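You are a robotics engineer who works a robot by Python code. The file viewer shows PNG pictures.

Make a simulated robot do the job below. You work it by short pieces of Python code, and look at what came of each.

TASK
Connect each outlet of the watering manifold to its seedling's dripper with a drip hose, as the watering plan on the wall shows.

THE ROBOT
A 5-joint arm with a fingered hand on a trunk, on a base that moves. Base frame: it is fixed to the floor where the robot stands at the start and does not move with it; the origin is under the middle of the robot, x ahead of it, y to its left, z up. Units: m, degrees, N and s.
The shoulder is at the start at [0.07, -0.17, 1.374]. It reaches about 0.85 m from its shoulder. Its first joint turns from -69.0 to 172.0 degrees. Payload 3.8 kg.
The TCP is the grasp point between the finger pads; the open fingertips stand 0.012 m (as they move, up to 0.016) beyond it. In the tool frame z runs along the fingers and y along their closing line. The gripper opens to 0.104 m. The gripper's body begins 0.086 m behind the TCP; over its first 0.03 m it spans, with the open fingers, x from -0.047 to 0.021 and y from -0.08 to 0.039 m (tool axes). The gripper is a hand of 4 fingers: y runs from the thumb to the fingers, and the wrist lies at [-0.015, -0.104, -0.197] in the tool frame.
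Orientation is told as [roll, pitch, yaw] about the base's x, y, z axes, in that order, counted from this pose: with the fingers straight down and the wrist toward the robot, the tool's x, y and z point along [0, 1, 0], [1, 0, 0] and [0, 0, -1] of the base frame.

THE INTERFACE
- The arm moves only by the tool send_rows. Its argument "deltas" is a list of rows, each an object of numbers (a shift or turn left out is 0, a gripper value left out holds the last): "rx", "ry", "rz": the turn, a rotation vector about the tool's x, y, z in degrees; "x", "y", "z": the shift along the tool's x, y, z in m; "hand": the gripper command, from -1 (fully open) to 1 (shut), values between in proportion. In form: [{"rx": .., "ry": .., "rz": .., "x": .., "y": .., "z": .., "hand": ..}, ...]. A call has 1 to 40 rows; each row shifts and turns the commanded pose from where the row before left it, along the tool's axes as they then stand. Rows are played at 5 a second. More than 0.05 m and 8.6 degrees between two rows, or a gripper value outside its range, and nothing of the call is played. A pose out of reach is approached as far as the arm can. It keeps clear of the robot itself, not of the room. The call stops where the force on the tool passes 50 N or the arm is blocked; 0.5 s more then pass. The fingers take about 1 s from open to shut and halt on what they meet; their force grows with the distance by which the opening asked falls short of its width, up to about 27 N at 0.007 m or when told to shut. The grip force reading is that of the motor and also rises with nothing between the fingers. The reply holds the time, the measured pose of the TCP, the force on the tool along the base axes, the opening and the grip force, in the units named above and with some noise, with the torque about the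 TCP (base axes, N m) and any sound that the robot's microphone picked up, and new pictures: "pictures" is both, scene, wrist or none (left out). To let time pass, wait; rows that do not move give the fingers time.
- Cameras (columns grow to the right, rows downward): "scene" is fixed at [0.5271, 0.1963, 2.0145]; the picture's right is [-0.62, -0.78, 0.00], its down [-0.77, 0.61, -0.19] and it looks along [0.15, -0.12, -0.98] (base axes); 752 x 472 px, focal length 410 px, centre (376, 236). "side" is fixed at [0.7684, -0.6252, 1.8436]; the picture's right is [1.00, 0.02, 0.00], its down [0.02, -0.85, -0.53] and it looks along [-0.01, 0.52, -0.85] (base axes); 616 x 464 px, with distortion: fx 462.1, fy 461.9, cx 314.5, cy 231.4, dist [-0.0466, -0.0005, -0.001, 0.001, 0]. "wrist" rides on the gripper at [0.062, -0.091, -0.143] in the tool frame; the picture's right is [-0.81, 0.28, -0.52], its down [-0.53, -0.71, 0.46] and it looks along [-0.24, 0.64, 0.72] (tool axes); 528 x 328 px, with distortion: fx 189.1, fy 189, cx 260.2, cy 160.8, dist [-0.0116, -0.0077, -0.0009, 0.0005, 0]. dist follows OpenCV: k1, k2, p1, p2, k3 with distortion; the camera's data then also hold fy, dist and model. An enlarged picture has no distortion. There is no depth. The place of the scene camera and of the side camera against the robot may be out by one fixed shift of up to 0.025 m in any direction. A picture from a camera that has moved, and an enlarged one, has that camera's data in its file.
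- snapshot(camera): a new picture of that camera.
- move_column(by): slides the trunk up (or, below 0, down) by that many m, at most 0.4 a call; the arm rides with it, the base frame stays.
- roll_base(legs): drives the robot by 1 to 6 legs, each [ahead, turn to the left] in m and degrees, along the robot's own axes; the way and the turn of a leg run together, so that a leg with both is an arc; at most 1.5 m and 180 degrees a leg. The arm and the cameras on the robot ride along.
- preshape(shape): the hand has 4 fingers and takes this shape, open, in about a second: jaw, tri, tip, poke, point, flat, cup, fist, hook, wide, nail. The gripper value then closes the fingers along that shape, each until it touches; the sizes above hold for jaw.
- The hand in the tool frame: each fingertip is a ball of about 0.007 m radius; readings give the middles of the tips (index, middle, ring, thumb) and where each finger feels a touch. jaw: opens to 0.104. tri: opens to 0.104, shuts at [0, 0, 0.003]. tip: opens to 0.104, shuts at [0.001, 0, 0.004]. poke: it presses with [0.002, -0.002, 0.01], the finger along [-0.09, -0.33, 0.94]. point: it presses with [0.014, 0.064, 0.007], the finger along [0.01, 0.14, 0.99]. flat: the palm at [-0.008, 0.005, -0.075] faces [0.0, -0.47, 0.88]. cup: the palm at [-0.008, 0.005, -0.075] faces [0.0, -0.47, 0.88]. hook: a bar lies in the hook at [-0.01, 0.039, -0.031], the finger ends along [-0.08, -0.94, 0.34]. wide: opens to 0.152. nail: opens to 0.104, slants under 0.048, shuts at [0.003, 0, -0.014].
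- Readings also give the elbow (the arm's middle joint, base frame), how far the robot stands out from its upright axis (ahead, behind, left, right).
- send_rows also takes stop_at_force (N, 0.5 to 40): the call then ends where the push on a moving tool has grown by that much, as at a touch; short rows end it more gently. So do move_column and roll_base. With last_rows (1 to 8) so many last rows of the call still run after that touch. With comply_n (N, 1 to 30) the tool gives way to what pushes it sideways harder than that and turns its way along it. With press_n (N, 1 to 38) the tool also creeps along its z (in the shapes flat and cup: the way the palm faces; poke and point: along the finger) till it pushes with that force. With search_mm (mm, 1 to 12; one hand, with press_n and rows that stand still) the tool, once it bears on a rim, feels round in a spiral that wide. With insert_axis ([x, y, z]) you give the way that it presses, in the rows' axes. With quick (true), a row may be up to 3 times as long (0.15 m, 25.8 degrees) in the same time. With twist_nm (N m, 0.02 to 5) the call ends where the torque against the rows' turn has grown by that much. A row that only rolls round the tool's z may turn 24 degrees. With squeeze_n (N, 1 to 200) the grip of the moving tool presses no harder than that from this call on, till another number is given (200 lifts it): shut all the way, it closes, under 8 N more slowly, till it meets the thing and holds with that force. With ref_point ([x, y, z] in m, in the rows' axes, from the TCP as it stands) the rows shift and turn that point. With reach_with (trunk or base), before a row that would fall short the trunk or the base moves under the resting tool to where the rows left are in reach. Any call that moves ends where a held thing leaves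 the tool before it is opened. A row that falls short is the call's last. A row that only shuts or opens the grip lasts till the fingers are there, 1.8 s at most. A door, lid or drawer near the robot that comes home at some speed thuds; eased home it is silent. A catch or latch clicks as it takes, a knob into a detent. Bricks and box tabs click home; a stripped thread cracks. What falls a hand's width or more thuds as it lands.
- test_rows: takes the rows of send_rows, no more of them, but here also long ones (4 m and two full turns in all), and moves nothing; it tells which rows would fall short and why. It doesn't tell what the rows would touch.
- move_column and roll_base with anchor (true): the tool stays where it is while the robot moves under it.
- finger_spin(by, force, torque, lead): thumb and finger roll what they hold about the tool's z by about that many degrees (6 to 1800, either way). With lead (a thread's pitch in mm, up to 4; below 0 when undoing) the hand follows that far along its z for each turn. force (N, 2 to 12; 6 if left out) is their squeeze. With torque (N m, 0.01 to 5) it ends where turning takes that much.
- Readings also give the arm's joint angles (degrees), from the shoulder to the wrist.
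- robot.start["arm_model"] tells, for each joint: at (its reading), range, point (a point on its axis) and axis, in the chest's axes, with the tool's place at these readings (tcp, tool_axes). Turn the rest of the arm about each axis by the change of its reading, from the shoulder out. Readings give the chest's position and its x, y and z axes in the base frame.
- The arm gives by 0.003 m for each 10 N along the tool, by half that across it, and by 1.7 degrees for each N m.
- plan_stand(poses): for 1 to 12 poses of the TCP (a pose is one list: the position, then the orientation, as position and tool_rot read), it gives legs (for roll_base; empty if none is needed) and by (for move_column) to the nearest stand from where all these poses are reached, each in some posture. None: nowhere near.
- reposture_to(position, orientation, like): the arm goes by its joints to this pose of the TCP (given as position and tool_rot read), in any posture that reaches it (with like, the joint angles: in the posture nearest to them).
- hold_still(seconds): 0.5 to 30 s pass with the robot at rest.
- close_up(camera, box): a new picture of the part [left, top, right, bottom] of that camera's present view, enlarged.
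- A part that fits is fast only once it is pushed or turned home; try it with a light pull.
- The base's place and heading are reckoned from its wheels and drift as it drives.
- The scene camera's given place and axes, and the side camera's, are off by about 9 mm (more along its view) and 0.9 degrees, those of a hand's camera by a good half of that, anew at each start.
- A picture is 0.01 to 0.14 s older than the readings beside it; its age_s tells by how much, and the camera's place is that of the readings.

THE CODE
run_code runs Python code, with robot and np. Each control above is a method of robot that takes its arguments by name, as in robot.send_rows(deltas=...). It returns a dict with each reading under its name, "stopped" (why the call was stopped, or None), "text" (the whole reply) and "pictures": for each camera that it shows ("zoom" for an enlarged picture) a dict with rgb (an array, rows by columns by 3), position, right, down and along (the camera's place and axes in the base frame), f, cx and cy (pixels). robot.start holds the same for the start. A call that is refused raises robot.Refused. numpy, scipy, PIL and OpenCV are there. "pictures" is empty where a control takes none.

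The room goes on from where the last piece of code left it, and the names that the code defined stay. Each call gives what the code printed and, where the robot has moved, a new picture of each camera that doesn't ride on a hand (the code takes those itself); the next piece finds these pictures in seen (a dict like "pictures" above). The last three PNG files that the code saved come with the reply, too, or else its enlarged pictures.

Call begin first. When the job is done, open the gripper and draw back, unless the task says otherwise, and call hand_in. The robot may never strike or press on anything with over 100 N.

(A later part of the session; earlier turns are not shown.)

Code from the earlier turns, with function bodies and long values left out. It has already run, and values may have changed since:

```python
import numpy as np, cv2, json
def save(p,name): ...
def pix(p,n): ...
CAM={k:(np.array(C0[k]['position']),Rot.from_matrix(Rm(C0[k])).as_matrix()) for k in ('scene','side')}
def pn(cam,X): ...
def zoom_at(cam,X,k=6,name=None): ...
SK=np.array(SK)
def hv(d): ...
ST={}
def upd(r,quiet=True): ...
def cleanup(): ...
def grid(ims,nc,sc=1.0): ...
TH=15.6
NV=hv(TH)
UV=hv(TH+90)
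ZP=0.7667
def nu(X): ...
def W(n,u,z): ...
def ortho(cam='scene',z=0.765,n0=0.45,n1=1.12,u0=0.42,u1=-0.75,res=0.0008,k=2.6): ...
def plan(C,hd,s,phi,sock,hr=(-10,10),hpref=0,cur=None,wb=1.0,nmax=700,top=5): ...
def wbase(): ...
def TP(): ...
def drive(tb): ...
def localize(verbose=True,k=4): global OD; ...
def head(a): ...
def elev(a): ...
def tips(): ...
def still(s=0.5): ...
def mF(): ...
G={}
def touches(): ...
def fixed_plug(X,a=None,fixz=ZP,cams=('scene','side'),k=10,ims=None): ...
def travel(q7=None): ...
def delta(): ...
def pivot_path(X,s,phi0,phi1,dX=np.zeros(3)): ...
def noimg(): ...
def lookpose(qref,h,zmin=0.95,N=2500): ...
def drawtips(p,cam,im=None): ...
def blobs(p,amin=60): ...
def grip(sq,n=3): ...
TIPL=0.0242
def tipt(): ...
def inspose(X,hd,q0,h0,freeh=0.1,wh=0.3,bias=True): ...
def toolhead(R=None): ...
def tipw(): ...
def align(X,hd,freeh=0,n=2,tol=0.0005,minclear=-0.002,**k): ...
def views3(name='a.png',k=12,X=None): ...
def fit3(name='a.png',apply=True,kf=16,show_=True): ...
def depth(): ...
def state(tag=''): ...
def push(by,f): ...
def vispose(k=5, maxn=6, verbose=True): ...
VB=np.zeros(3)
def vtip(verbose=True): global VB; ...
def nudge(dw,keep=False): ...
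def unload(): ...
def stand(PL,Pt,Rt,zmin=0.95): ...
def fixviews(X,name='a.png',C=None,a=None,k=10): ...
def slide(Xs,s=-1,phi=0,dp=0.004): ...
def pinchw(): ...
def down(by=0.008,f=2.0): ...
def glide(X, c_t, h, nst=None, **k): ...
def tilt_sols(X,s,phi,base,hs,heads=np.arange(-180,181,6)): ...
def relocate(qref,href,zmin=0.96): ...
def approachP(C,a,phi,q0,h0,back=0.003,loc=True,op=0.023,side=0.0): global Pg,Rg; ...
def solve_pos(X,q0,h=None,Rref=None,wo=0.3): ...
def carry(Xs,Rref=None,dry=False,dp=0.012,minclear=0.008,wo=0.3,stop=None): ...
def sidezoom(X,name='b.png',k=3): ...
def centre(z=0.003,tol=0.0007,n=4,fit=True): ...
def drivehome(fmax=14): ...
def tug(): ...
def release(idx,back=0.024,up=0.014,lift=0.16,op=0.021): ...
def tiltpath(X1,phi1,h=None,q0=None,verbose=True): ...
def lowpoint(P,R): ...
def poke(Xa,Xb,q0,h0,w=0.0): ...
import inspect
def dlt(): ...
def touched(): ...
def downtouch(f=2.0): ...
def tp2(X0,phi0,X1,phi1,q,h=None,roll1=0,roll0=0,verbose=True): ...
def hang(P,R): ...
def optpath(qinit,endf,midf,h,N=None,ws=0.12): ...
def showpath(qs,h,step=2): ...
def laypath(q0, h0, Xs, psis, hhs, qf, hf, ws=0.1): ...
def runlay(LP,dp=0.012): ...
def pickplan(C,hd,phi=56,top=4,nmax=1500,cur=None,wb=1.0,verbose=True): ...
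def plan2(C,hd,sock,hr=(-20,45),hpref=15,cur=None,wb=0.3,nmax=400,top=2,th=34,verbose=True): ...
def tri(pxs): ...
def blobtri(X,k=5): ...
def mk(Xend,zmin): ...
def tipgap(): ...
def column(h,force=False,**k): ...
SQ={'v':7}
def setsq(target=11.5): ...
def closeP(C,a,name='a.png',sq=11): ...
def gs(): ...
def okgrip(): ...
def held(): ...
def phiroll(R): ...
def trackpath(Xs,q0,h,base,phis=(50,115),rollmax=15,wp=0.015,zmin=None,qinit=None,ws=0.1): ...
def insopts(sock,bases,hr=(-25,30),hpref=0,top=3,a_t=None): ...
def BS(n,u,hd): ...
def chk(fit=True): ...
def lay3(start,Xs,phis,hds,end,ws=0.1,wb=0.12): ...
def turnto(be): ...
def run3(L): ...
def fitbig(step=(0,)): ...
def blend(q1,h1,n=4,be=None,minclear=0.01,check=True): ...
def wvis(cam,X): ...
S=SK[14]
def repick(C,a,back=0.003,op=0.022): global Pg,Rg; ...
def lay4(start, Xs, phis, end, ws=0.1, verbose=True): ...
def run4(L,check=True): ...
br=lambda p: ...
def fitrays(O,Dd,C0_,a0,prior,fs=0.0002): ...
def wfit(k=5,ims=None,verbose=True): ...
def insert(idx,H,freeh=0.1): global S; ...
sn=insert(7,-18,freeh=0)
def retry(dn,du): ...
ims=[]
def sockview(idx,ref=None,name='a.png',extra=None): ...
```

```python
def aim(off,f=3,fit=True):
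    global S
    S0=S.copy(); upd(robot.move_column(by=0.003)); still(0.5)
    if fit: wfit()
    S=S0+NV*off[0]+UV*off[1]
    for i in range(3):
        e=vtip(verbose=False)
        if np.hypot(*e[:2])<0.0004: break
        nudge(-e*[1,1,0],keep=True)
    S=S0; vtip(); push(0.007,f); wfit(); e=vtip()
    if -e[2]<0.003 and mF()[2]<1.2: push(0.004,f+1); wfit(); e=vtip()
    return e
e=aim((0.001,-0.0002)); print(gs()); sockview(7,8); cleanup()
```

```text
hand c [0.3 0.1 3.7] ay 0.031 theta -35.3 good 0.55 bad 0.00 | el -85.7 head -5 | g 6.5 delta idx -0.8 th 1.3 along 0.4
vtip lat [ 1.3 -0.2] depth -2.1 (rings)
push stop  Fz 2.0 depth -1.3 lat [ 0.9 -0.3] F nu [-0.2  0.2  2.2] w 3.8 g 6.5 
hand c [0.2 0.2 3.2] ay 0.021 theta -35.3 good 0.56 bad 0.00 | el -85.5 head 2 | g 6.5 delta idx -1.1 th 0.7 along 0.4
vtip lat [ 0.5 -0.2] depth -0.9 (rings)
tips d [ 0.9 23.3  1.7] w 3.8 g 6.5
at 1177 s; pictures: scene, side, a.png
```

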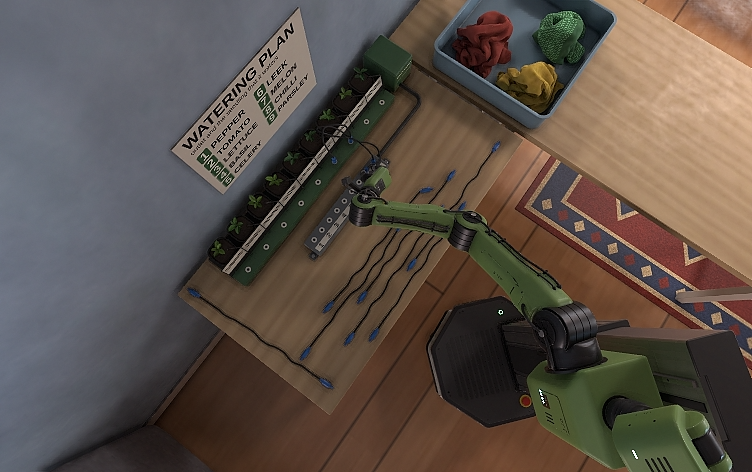

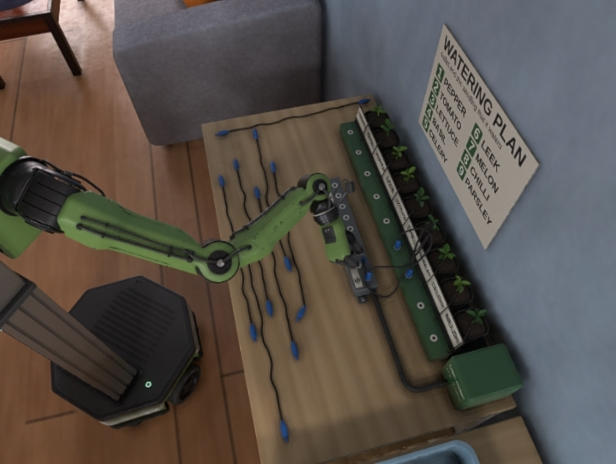

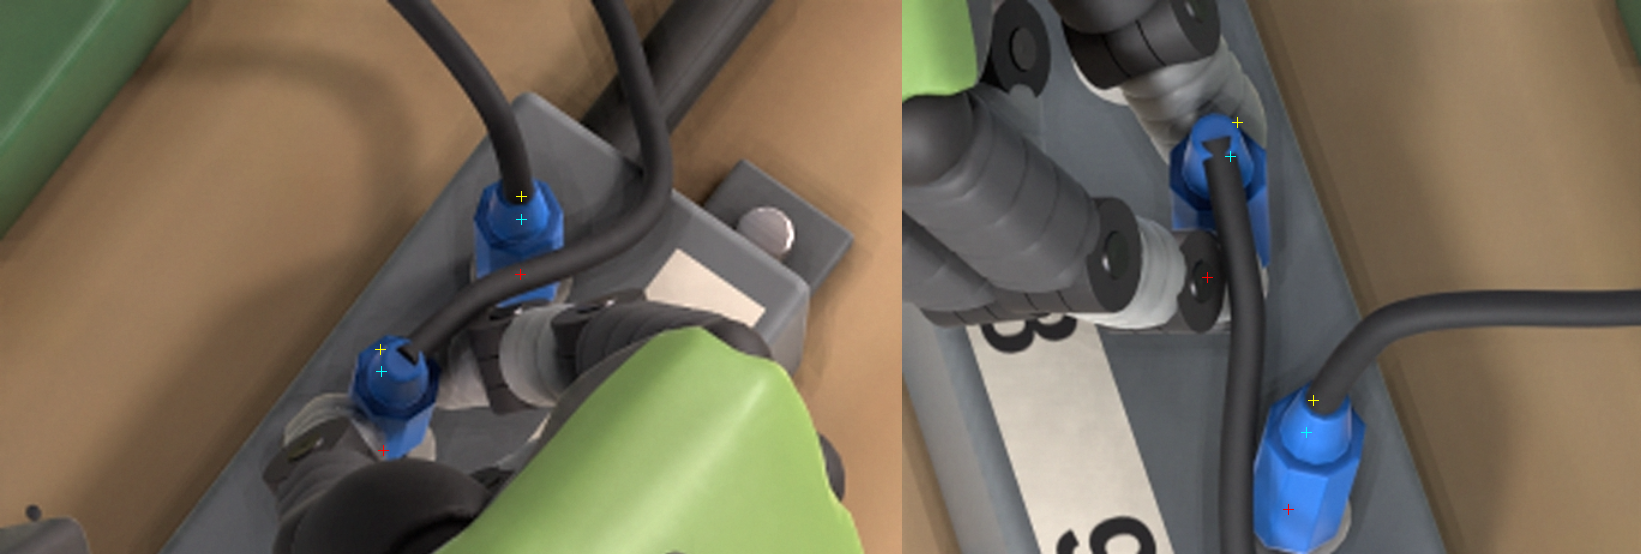

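```python
for off in [(0.0007,0.0016),(0.0007,0.003),(0.0007,-0.0018)]:
    e=aim(off); print(gs())
    if -e[2]>0.002 or not okgrip(): break
sockview(7,8); cleanup()
```

```text
hand c [0.6 0.2 3.3] ay 0.011 theta -34.7 good 0.53 bad 0.00 | el -84.7 head 5 | g 6.6 delta idx -0.6 th 1.1 along 0.6
vtip lat [0.4 1.3] depth -3.2 (rings)
push stop  Fz 1.0 depth 1.2 lat [-0.5  1.9] F nu [-0.1  0.2  1.1] w 3.2 g 6.3 
hand c [0.5 0.1 3.1] ay 0.010 theta -34.9 good 0.60 bad 0.00 | el -84.8 head 6 | g 6.3 delta idx -0.9 th 0.8 along 1.6
vtip lat [-0.7  1.4] depth 1.9 (rings)
push stop  Fz 1.1 depth 1.2 lat [0.4 2.3] F nu [-0.8  0.5  2.3] w 3.7 g 12.6 
hand c [0.8 0.3 2.9] ay 0.013 theta -34.7 good 0.60 bad 0.00 | el -84.6 head 2 | g 12.6 delta idx -0.7 th 1.0 along 1.4
vtip lat [-0.5  1. ] depth 3.0 (rings)
tips d [ 1.4 22.4  1.1] w 3.7 g 12.6
at 1185 s; pictures: scene, side, a.png
```

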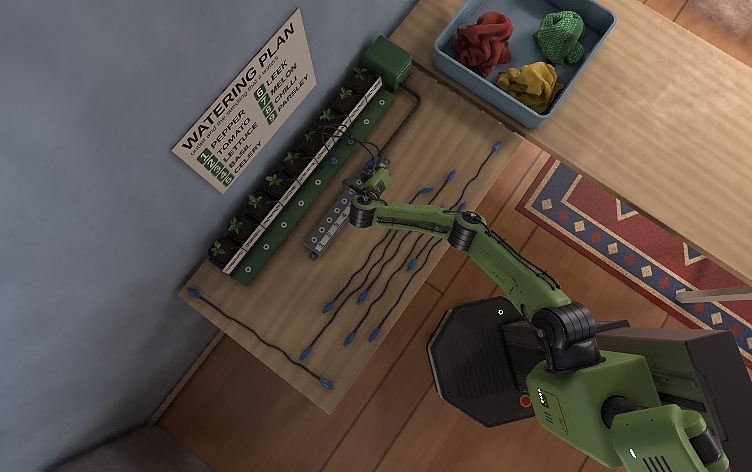

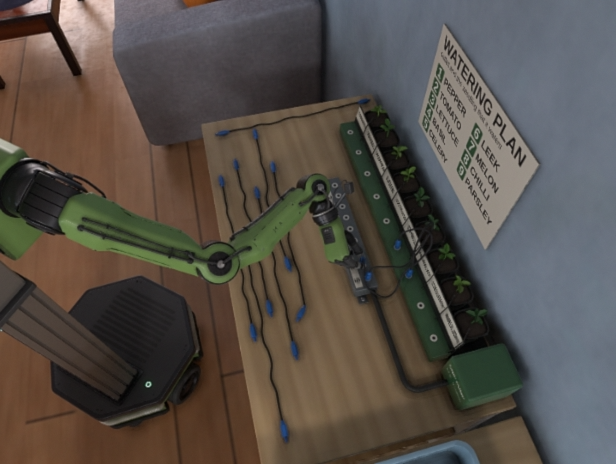

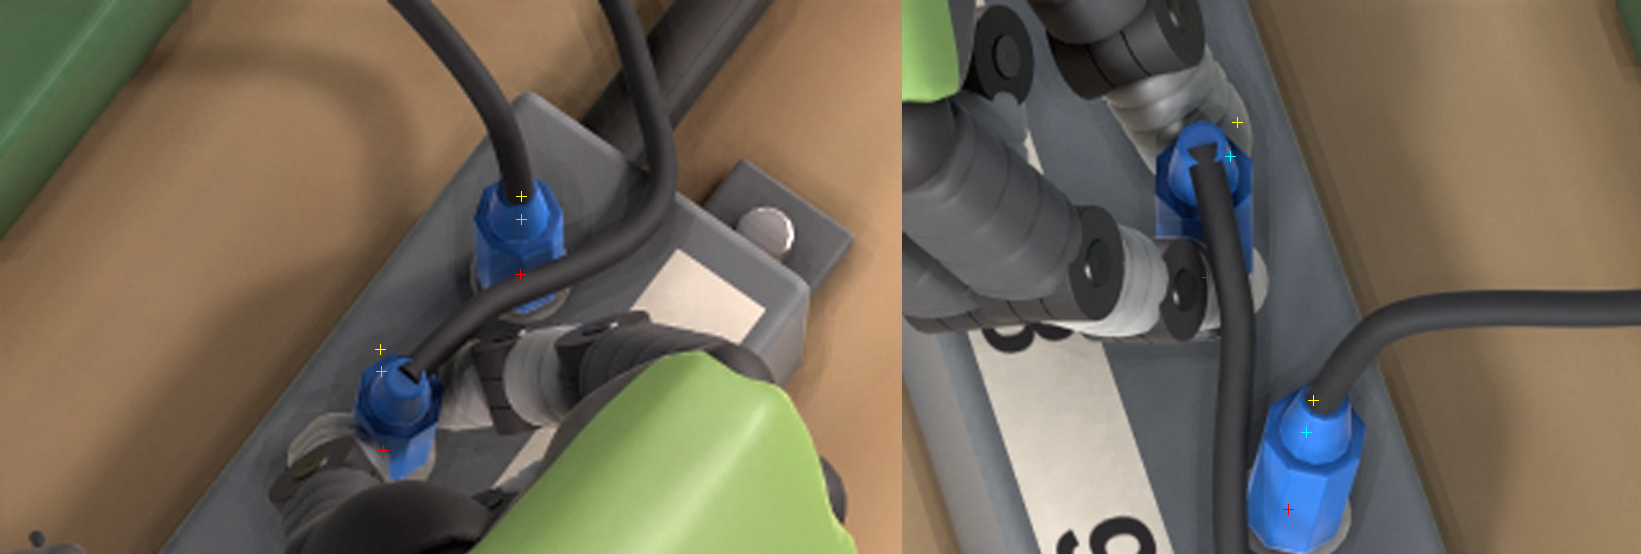

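```python
def straighten(off=(0,0)):
    # with the barb in the hole: bring the pinch over the socket's axis
    vtip(verbose=False); P,R=TP(); X=P+R@G['c']+VB; d=(S+NV*off[0]+UV*off[1]-X)*[1,1,0]; print('straighten by',(nu(d)[:2]*1000).round(1))
    if np.linalg.norm(d)>0.0007: nudge(d,keep=True)
    wfit(); return vtip()
straighten(); SQ['v']=20; grip(20,2); still(0.3); print(gs())
sn=drivehome(); print(sn,gs()); sockview(7,8); cleanup()
```

```text
straighten by [ 2.8 -0.9]
hand c [0.9 0.2 3.8] ay 0.070 theta -41.3 good 0.62 bad 0.00 | el -88.1 head -180 | g 15.1 delta idx -4.3 th 2.9 along 0.2
vtip lat [-0.4  2. ] depth 3.6 (rings)
Traceback (most recent call last):
  File "code172", line 6, in <module>
    straighten(); SQ['v']=20; grip(20,2); still(0.3); print(gs())
                                          ~~~~~^^^^^
  File "code26", line 2, in still
    def still(s=0.5): return upd(robot.hold_still(seconds=s))
                                 ~~~~~~~~~~~~~~~~^^^^^^^^^^^
Refused: 0.3 is not a number from 0.5 to 30
at 1187 s; pictures: scene, side, 1821_zoom.png, 1822_zoom.png, 1823_zoom.png
```

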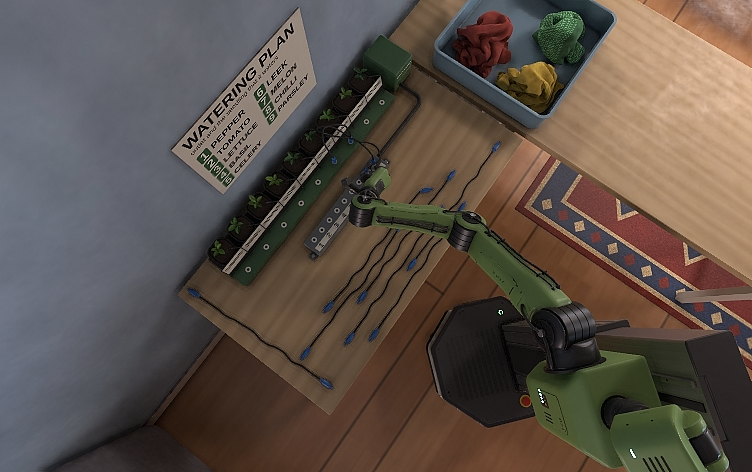

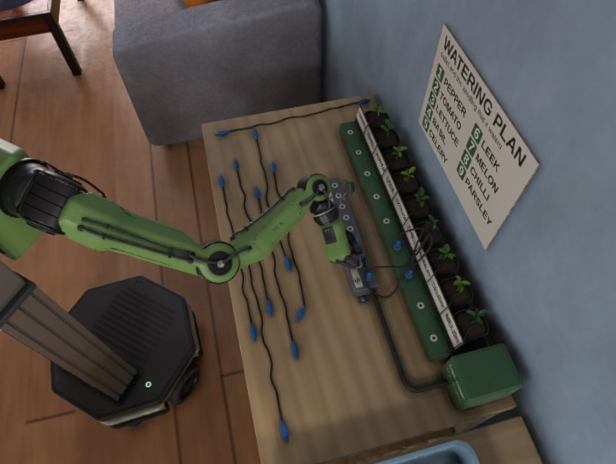

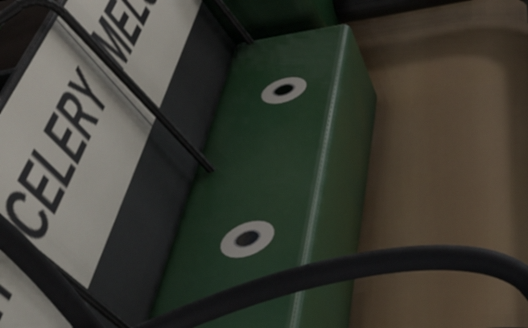

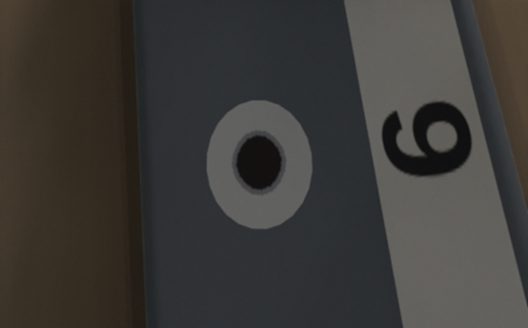

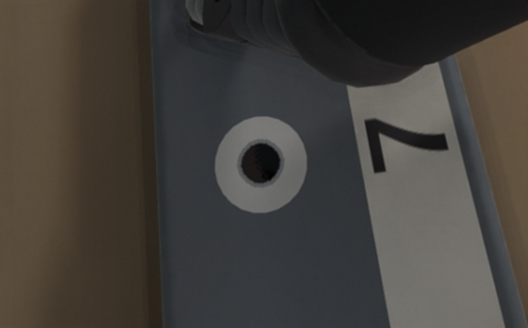

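```python
print(gs()); sn=drivehome(); print(sn,gs()); sockview(7,8); cleanup()
```

```text
tips d [ 5.  20.4  2.9] w 2.5 g 20.3
push free  Fz 10.3 depth 6.8 lat [-0.8  1.8] F nu [-0.2  1.5 10.3] w 2.5 g 19.6 
hand c [0.1 0.3 3. ] ay 0.034 theta -38.6 good 0.64 bad 0.00 | el -88.0 head 29 | g 19.6 delta idx -2.3 th 1.7 along 1.6
vtip lat [-0.2  2. ] depth 7.0 (rings)
push stop snap Fz 3.8 depth 9.6 lat [2.1 2.8] F nu [-0.8  0.3  4. ] w 2.3 g 20.2 
hand c [-0.3  0.3  2.6] ay 0.041 theta -41.2 good 0.63 bad 0.00 | el -88.3 head 114 | g 20.2 delta idx -2.9 th 3.4 along 2.0
vtip lat [-0.3  2.5] depth 10.4 (rings)
touch [([0.7, 8.1, 4.3], 'z 49.2'), None, None, ([-2.9, -4.3, 3.3], 'z 48.4')]
True tips d [ 6.1 20.1  2.6] w 2.3 g 20.2
at 1190 s; pictures: scene, side, a.png
```

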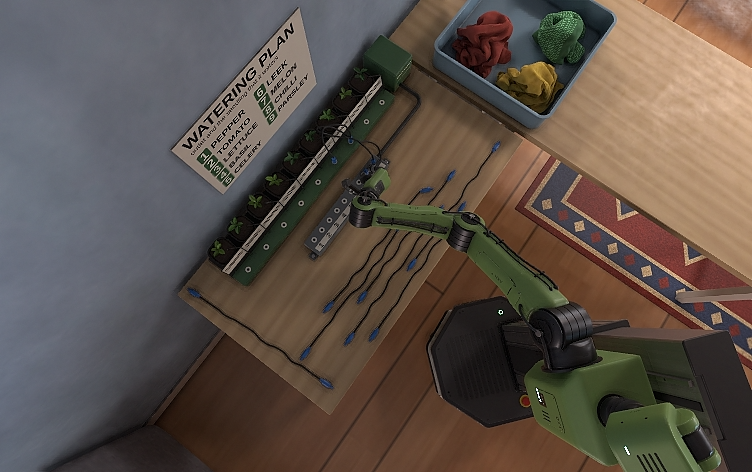

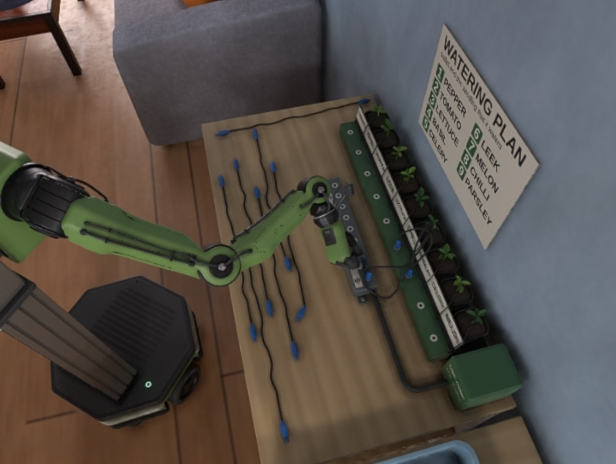

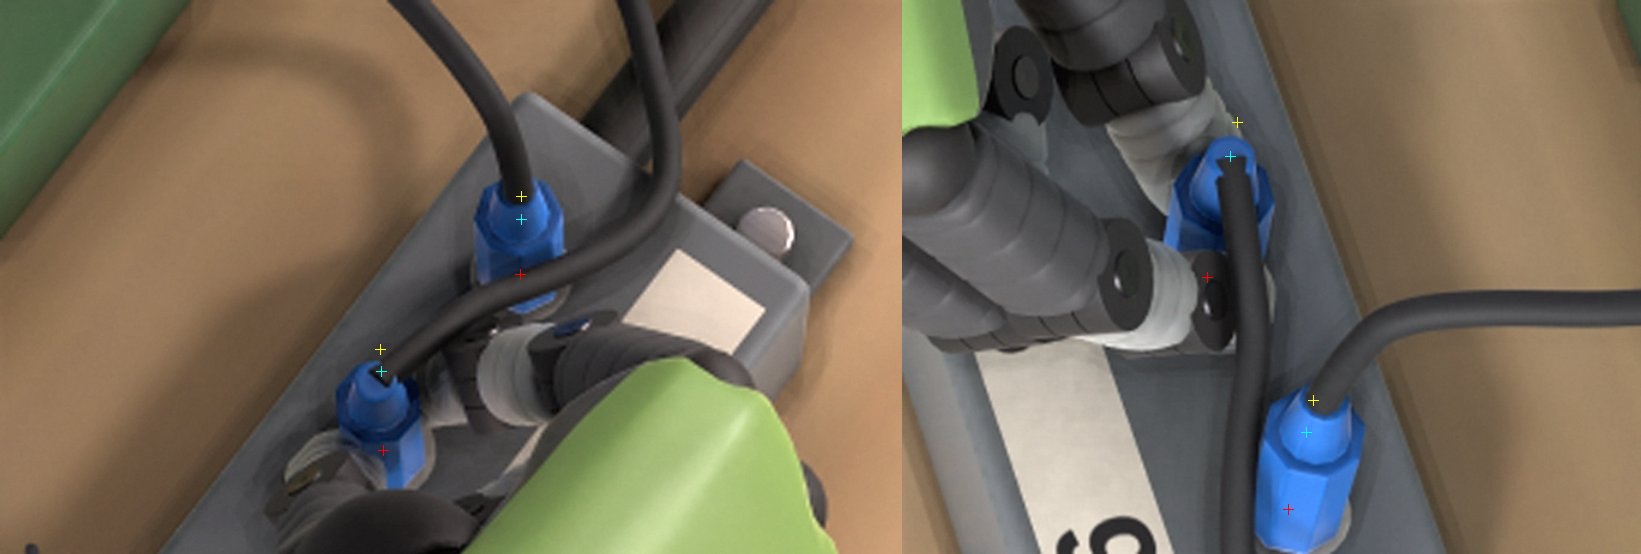

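```python
tug(); release(7); column(1.38); travel(); still(1)
save(ortho(n0=0.48,n1=1.1,u0=0.36,u1=-0.72,res=0.0007,k=3),'a.png'); sidezoom(W(0.88,-0.33,0.82),'b.png',4.5); cleanup()
```

```text
tug Fz -1.3
back F [-0.3 -0.1 -0. ]
lifted to [ 0.817 -0.291  0.989] F [ 0.  -0.4  0.4] None
at 1224 s; pictures: scene, side, a.png, b.png
```

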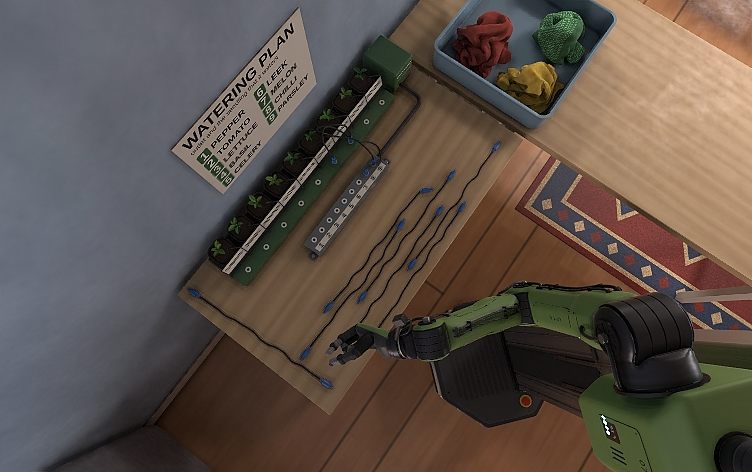

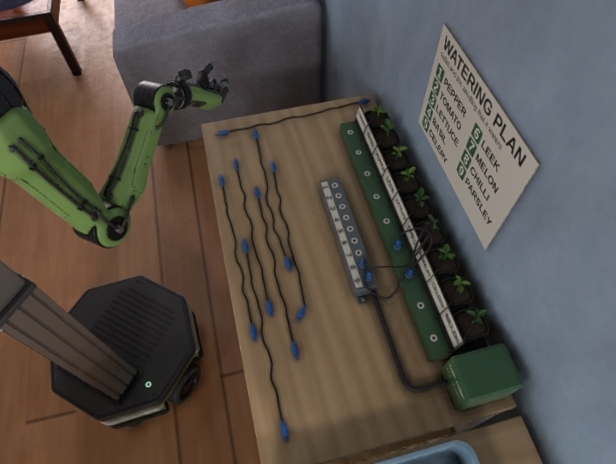

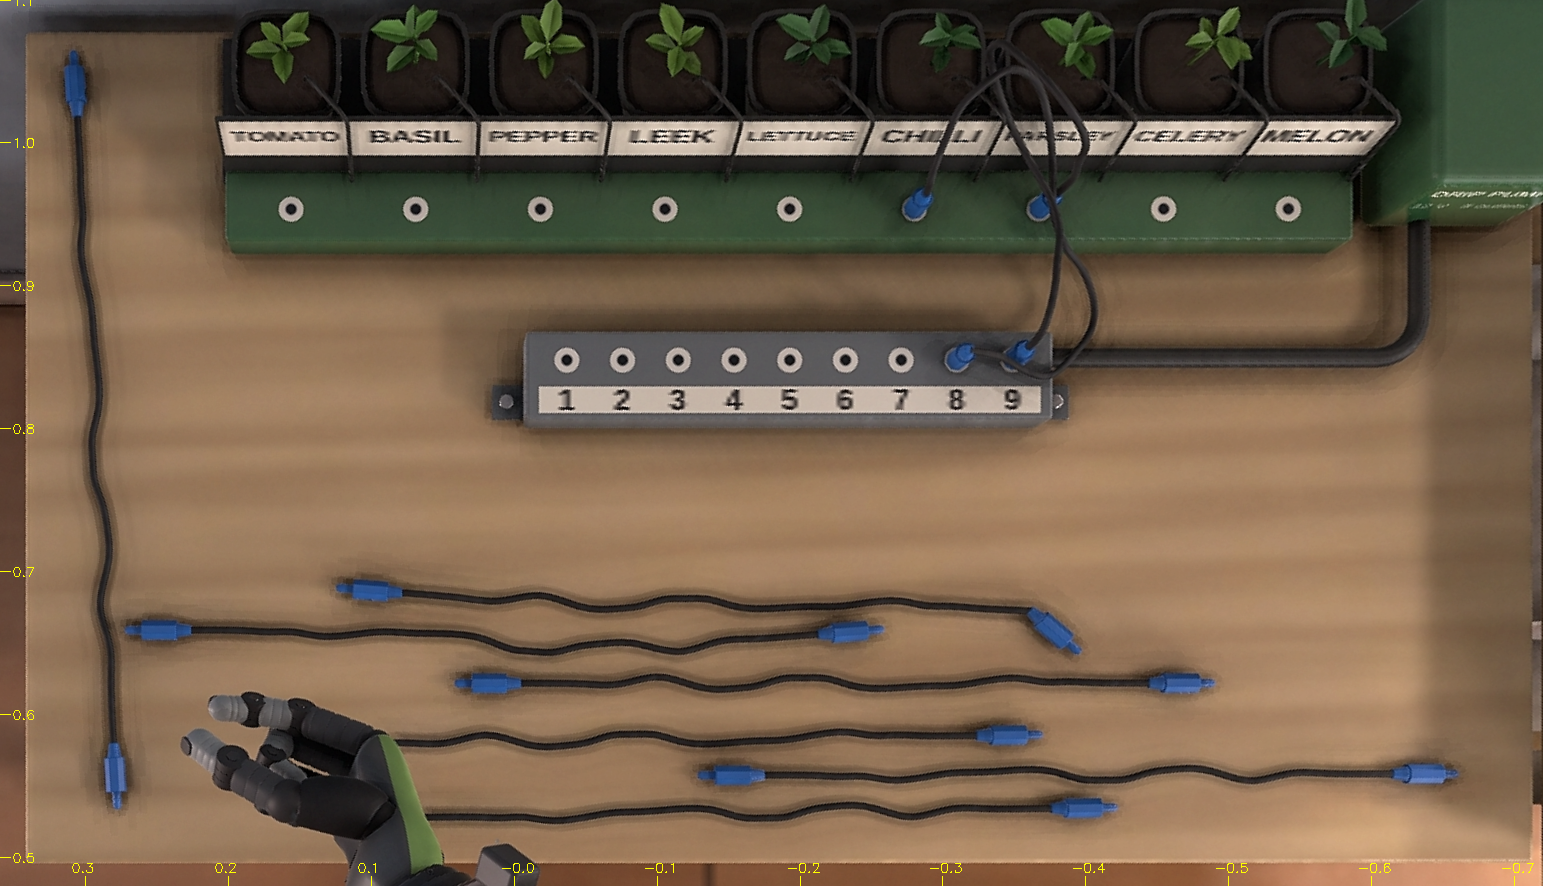

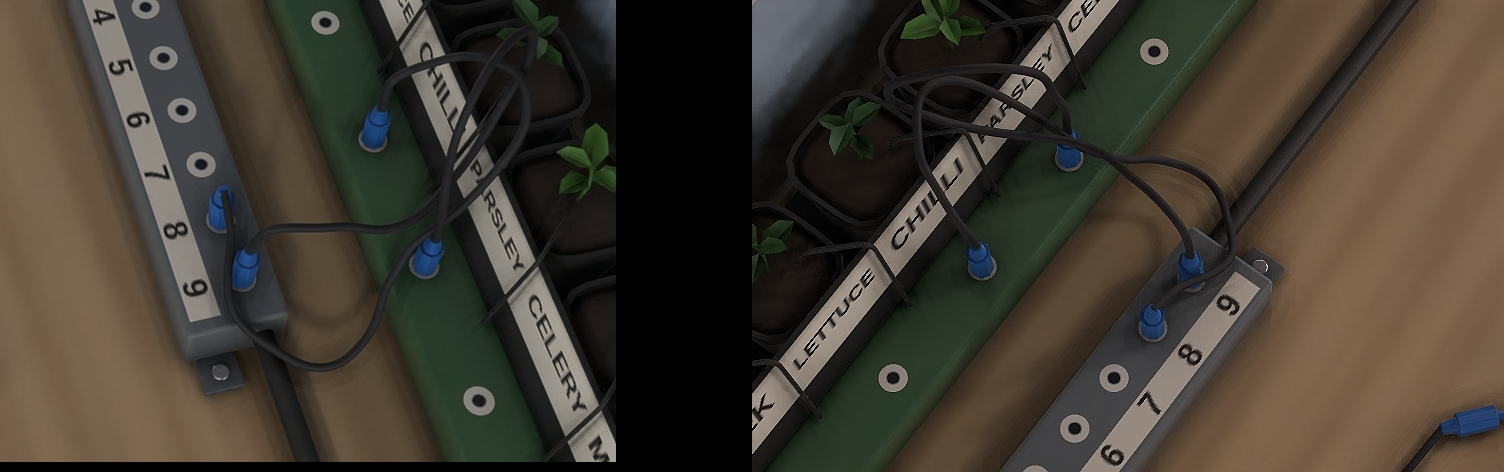

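```python
from collections import deque
TM=deque(maxlen=6); _upd=upd
def upd(r,quiet=True):
    t=r.get('touch')
    if t and t[0] is not None and t[3] is not None and abs(t[0][1]-t[3][1])<0.017: TM.append((t[0][1]+t[3][1])/2)
    return _upd(r,quiet)
src=inspect.getsource(wfit).replace("np.clip(mid[1],-0.002,0.002)*0.3","ymid").replace("    def prior(C,a):","    ymid=float(np.mean(TM)) if len(TM) else 0.0\n    def prior(C,a):")
exec(src)
def insert(idx,H,freeh=0.1,offs=((0,0),(0,-1.6),(0,1.6),(1.6,0),(-1.6,0))):
    # offs: (along the hand's heading, to its left) in mm
    global S
    S=SK[idx]; SQ['v']=16; grip(16,2)
    wfit(); align(S+[0,0,0.026],H,freeh=freeh,n=1); assert okgrip()
    cs=[]
    for i in range(2): still(); wfit(); cs.append((G['c'].copy(),G['a'].copy()))
    G['c']=np.mean([c for c,_ in cs],0); G['a']=np.mean([a for _,a in cs],0); G['a']/=np.linalg.norm(G['a'])
    if not centre(fit=False): print('not centred')
    for k,(o1,o2) in enumerate(offs):
        if k==0:
            push(0.009,3); wfit(); e=vtip()
            if -e[2]<0.004 and mF()[2]<1.5: push(0.004,4); wfit(); e=vtip()
        else:
            d=nu(hv(TH+toolhead())*o1+hv(TH+toolhead()+90)*o2)*1e-3; print('try',o1,o2); e=aim(d[:2])
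        print(gs())
        if not okgrip(): return False
        if -e[2]>0.0022:
            if 90+elev(TP()[1]@G['a'])>4: straighten()
            SQ['v']=20; grip(20,2); r=drivehome(); print('snapped',r,gs()); return r
    return False
C,a=fixed_plug(W(0.659,-0.375,ZP),hv(TH-133)); cleanup()
o=plan(C,TH+head(a),-1,56,6,hr=(-28,-8),hpref=-18,nmax=2500,top=5,wb=1.5); noimg()
```

```text
plug [ 0.6584 -0.3766  0.7665] head -130.3 el -0.1 good 0.92 bad 0.00 ['scene', 'side']
cost 1.71 base n,u [ 0.012 -0.037] hd 54 h 1.23 q [  2.  53.  39. -85.  49.] | H -18 h 1.19 q [ 25.  56.  36. -78. 141.] cond 0.15 0.30 clear 0.006 0.005
cost 1.71 base n,u [ 0.004 -0.026] hd 55 h 1.23 q [  4.  54.  34. -82.  48.] | H -18 h 1.19 q [ 26.  57.  32. -75. 139.] cond 0.19 0.28 clear 0.006 0.005
cost 1.74 base n,u [ 0.003 -0.084] hd 60 h 1.25 q [  5.  52.  29. -82.  51.] | H -17 h 1.21 q [ 26.  56.  27. -74. 144.] cond 0.17 0.28 clear 0.006 0.004
cost 1.75 base n,u [0.018 0.05 ] hd 46 h 1.19 q [  3.  57.  43. -83.  43.] | H -18 h 1.15 q [ 27.  57.  41. -78. 133.] cond 0.21 0.29 clear 0.006 0.005
cost 1.77 base n,u [-0.013 -0.058] hd 57 h 1.22 q [  7.  55.  32. -84.  47.] | H -18 h 1.14 q [ 30.  60.  34. -82. 137.] cond 0.21 0.31 clear 0.006 0.005
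at 1224 s; pictures: z.png
```

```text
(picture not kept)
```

```python
pl=o[0]; travel(); drive(pl['base']); TM.clear()
approachP(C,a,56,pl['q'],pl['h'],back=0.004,op=0.022,loc=True)
r=fixed_plug(C,a); fixviews(C,'a.png',C,a); cleanup()
```

```text
legs [[0.0, 61.985], [0.088, 0.0], [0.0, -56.837]]
pick q [  3.  53.  37. -84.  49.] h 1.237 rot err (tool) [ 0. -0.  0.] clear (np.float64(0.006280952924128344), (np.int64(0), np.int64(0)))
look [  5.  53.  52. -53.  48.] 9
loc 9 of 9 shift [-0.0009 -0.0007  0.02  ] rms 0.36 pose fix [-0.0004 -0.0003  0.3324] [ 0.0298 -0.016  -0.0001] OD [0.0011 0.0055 0.7739]
over: err [-0.3  0.8 14.6] rot [ 0.2 -0.2  0.1] F [-0.3  0.3  0. ]
plug [ 0.6585 -0.3766  0.7666] head -130.3 el -0.3 good 0.87 bad 0.00 ['scene', 'side']
at 1252 s; pictures: scene, side, a.png
```

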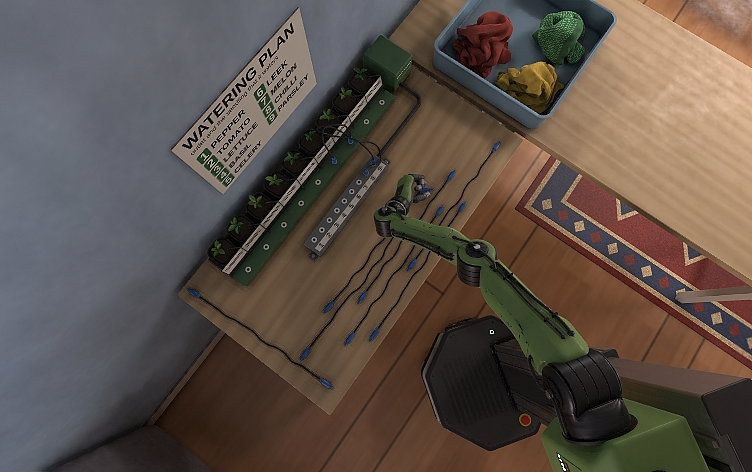

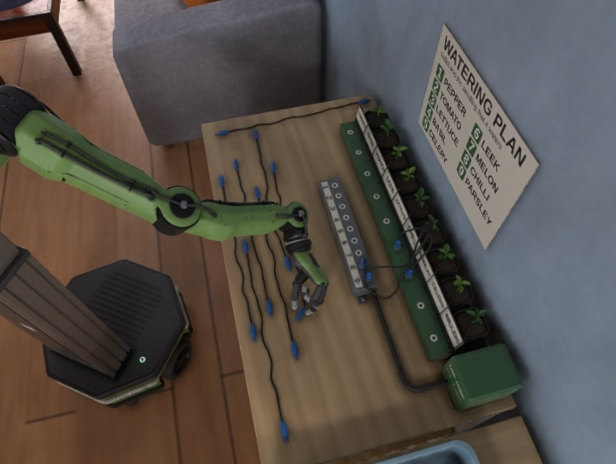

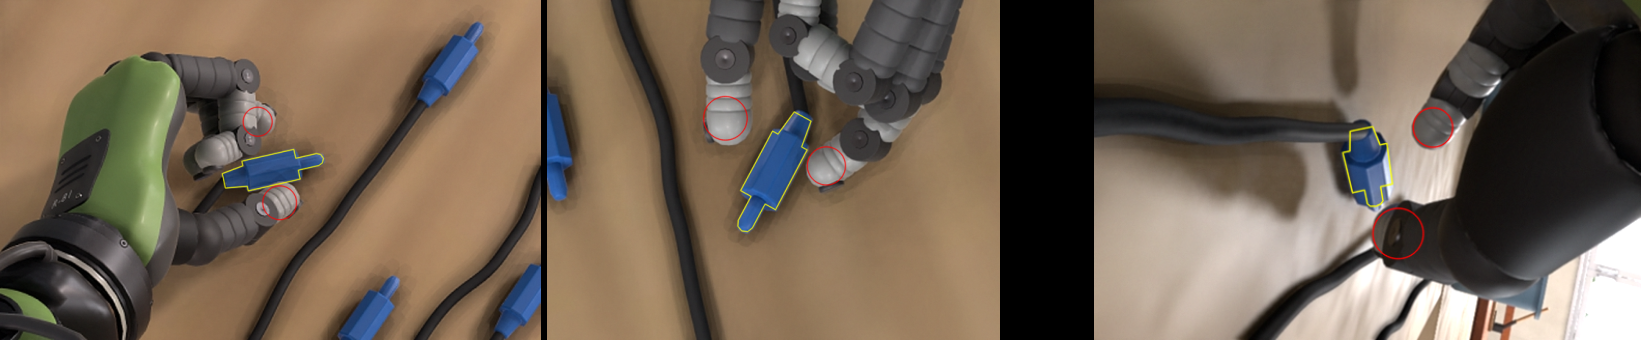

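```python
ok=closeP(C,a); print(ok,gs()); 
if ok:
    h0=ST['h']; column(h0+0.03); still(0.5); chk(); column(h0+0.08); still(0.5); chk()
    oi=insopts(6,[wbase()],hr=(-28,-8),hpref=-18,top=2)[0]
    L=lay4((ST['q'],ST['h']),[W(0.68,-0.34,0.865),W(0.71,-0.30,0.875),W(0.76,-0.27,0.88)],[38,15,-12],(oi['q2'],oi['h2']+0.045))
cleanup()
```

```text
down: pinch h 6.1 F [-0.1  0.1  1.7] stop
touch [([4.1, 14.7, 12.1], 'z -1.5'), None, None, None]
touch [([1.8, 10.9, 8.8], 'z 2.5'), None, None, ([0.7, -6.7, 3.2], 'z 6.4')]
g 4.8 F [ 0.34 -0.12  2.19]
hand c [-1.4 -0.2  6.3] ay 0.036 theta -34.0 good 0.42 bad 0.00 | el -0.0 head -128 | g 4.8 delta idx -1.1 th 1.2 along -3.5
hand c [-1.5 -0.2  6.7] ay 0.000 theta -34.7 good 0.34 bad 0.00 | el 0.7 head -130 | g 2.9 delta idx -1.0 th 1.8 along -4.1
squeeze asked 23.3 got 10.2 w 10.4 tips dx 2.2 dz 1.2
hand c [-0.9 -0.1  6.9] ay -0.003 theta -34.4 good 0.35 bad 0.00 | el 0.4 head -130 | g 10.2 delta idx -1.0 th 1.5 along -3.4
touch [([1.6, 7.4, 3.8], 'z 10.6'), None, None, ([1.2, -5.5, 3.4], 'z 11.1')]
delta 0.2
True tips d [ 2.2 23.2  1.2] w 10.4 g 10.2
hand c [-0.8  0.1  7.1] ay 0.001 theta -33.4 good 0.34 bad 0.00 | el -0.6 head -130 | g 10.5 delta idx -0.9 th 1.6 along -3.5
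tips d [ 2.2 23.2  1.2] w 10.4 g 10.5 [ 0.661 -0.375  0.802]
hand c [0.1 0.4 6.5] ay -0.002 theta -32.6 good 0.35 bad 0.00 | el -1.2 head -130 | g 10.6 delta idx -0.4 th 2.0 along -3.4
tips d [ 1.2 22.6  2.5] w 10.8 g 10.6 [ 0.663 -0.375  0.853]
   cost 0.61 base n,u [ 0.014 -0.036] hd 55 | H -21 h 1.19 q [ 27.  56.  33. -80. 140.] cond 0.31 clear 0.004
   cost 0.64 base n,u [ 0.014 -0.036] hd 55 | H -16 h 1.22 q [ 25.  55.  31. -73. 140.] cond 0.28 clear 0.003
[ 10.  53.  34. -89.  70.] h 1.33 X [ 0.681 -0.339  0.868] phi 40 roll 11 plug head -144 el -17 clear 0.105 cam [ 0.74 -0.17  0.93]
[ 18.  52.  32. -91.  92.] h 1.33 X [ 0.711 -0.299  0.877] phi 19 roll 16 plug head -155 el -37 clear 0.115 cam [ 0.79 -0.15  0.97]
[ 24.  53.  32. -90. 116.] h 1.31 X [ 0.761 -0.27   0.881] phi -6 roll 13 plug head -164 el -60 clear 0.093 cam [ 0.82 -0.15  1.01]
[ 27.  56.  33. -80. 140.] h 1.23 X [ 0.84  -0.263  0.855] phi -33 roll 0 plug head -12 el -90 clear 0.032 cam [ 0.84 -0.16  1.02]
at 1263 s; pictures: scene, side, a.png
```

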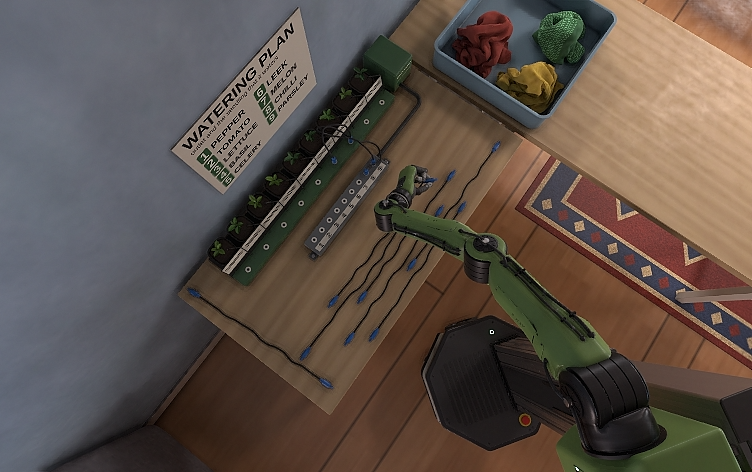

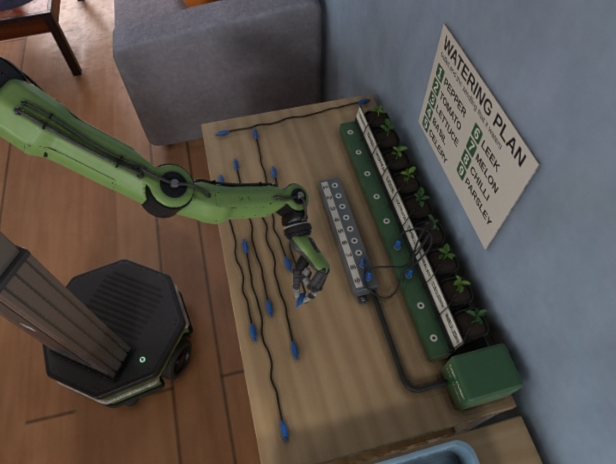

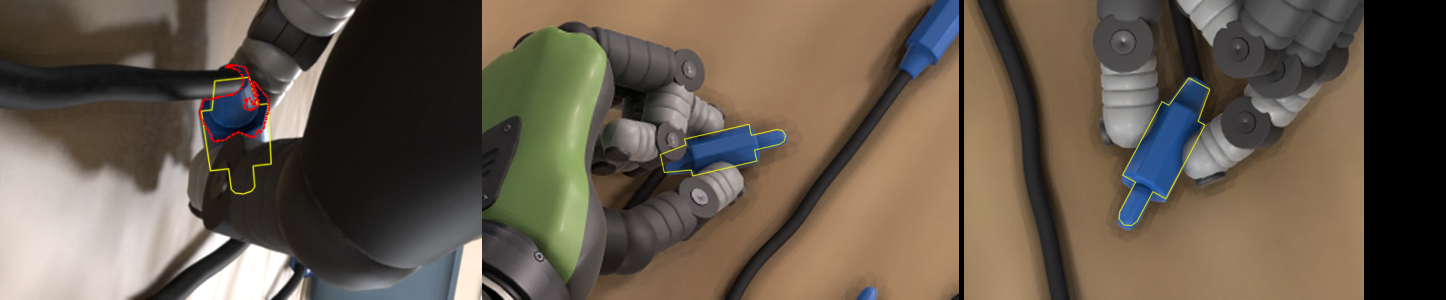

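```python
run4(L[:2]); fitbig((0,-12)); run4(L[2:]); still(); fitbig((0,-12)); localize(); ims=[]; wfit(ims=ims)
save(grid([zoom_at('scene',W(0.76,-0.08,0.8),3),cv2.resize(np.clip(ims[0]*1.4,0,255).astype(np.uint8),None,fx=1.4,fy=1.4)],2),'a.png'); cleanup()
```

```text
tips d [ 1.2 22.6  2.5] w 10.8 g 11.1 [ 0.681 -0.34   0.865]
tips d [ 0.3 22.1  2.6] w 10.8 g 10.6 [ 0.71  -0.299  0.878]
hand c [-0.   0.7  6.6] ay 0.008 theta -32.3 good 0.39 bad 0.00 | el -36.3 head -155 | g 10.6 delta idx -0.5 th 1.1 along -3.8
tips d [ 0.3 22.1  2.6] w 10.8 g 10.3 [ 0.762 -0.271  0.879]
tips d [ 0.3 22.1  2.6] w 10.8 g 10.4 [ 0.841 -0.263  0.854]
hand c [-0.7  0.6  6.3] ay -0.019 theta -36.4 good 0.45 bad 0.00 | el -86.3 head 144 | g 10.1 delta idx -1.0 th 0.8 along -3.9
loc 3 of 3 shift [ 0.0004 -0.0009  0.0414] rms 0.35 pose fix [ 0.0001 -0.0003 -0.2495] [-0.0116 -0.0156 -0.0002] OD [0.0014 0.0047 0.8153]
hand c [-0.6  0.6  6.1] ay -0.018 theta -36.7 good 0.43 bad 0.00 | el -86.0 head 146 | g 10.1 delta idx -1.1 th 0.7 along -3.7
at 1276 s; pictures: scene, side, a.png
```

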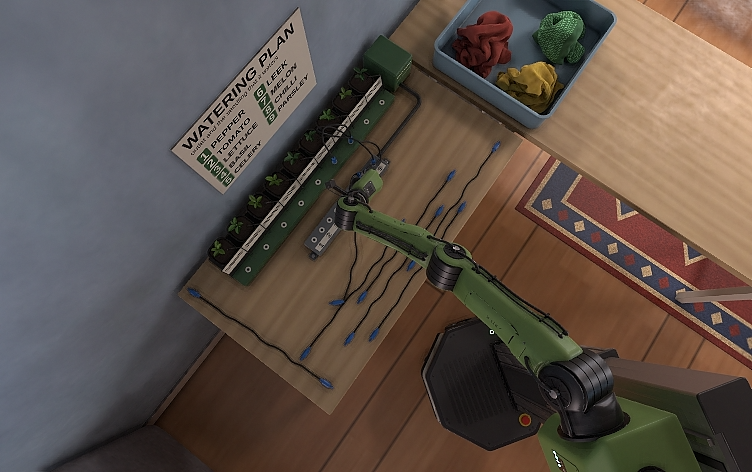

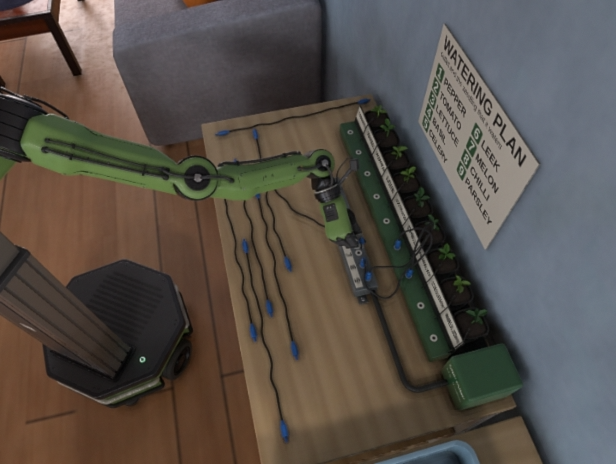

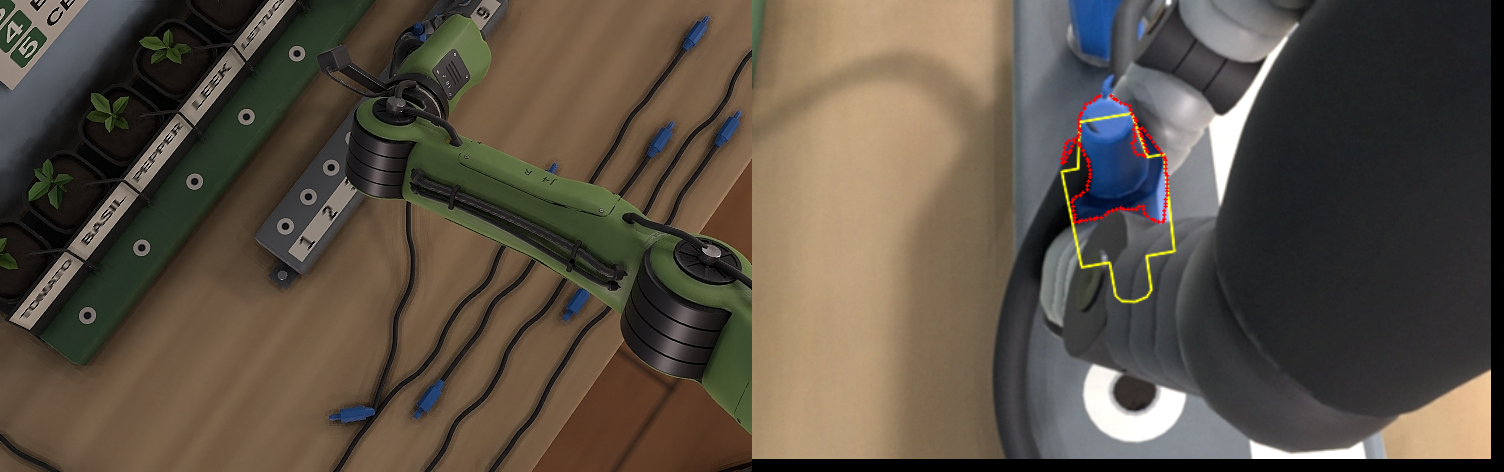

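```python
sn=insert(6,-19); sockview(6,7); cleanup()
```

```text
hand c [-1.2  0.6  5.9] ay -0.026 theta -38.2 good 0.46 bad 0.00 | el -84.4 head 147 | g 7.9 delta idx -0.1 th 0.8 along -2.7
tip err [ 0.1 -0.8 -3.6] tilt 0.5 H -19 q [ 18.5  55.8  40.8 -78.2 146.5] h 1.238 F [-0.04  0.3   0.27]
hand c [-1.3  0.5  6.2] ay -0.008 theta -37.7 good 0.44 bad 0.02 | el -89.2 head -98 | g 6.9 delta idx -1.0 th 0.8 along -3.2
hand c [-1.7  0.5  6.5] ay -0.022 theta -38.3 good 0.44 bad 0.00 | el -89.5 head 167 | g 6.6 delta idx -1.0 th 0.8 along -3.7
vtip lat [-0.  -0.5] depth -21.1 (rings)
vtip lat [ 0.1 -0.6] depth -4.2 (rings)
push free  Fz 2.5 depth 3.8 lat [0.5 0.1] F nu [-0.6 -0.2  2.3] w 8.7 g 15.6 
hand c [-1.2  0.5  6.1] ay -0.010 theta -39.3 good 0.43 bad 0.00 | el -88.9 head 168 | g 15.6 delta idx -0.5 th 1.2 along -3.8
vtip lat [-1.1 -0.1] depth 3.8 (rings)
tips d [ 1.1 21.4  1.2] w 8.7 g 15.6
push free  Fz 9.3 depth 6.9 lat [-1.   0.6] F nu [0.8 0.2 9.4] w 5.7 g 19.6 
hand c [-1.8  0.2  5.8] ay 0.032 theta -40.4 good 0.48 bad 0.00 | el -86.8 head -141 | g 19.6 delta idx -0.4 th 1.5 along -2.4
vtip lat [-0.8 -0.5] depth 8.5 (rings)
push stop snap Fz 3.9 depth 10.9 lat [ 0.8 -1.8] F nu [-2.5 -0.4  4.6] w 5.7 g 19.9 
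hand c [-2.6  0.3  5.3] ay 0.026 theta -42.4 good 0.49 bad 0.00 | el -85.6 head -165 | g 19.9 delta idx -1.3 th 1.7 along -2.7
vtip lat [-1.  -0.3] depth 11.8 (rings)
touch [([1.2, 7.0, 3.7], 'z 52.7'), None, None, ([-2.2, -5.8, 2.5], 'z 51.3')]
snapped True tips d [ 2.6 19.5  1.5] w 5.7 g 19.9
at 1290 s; pictures: scene, side, a.png
```

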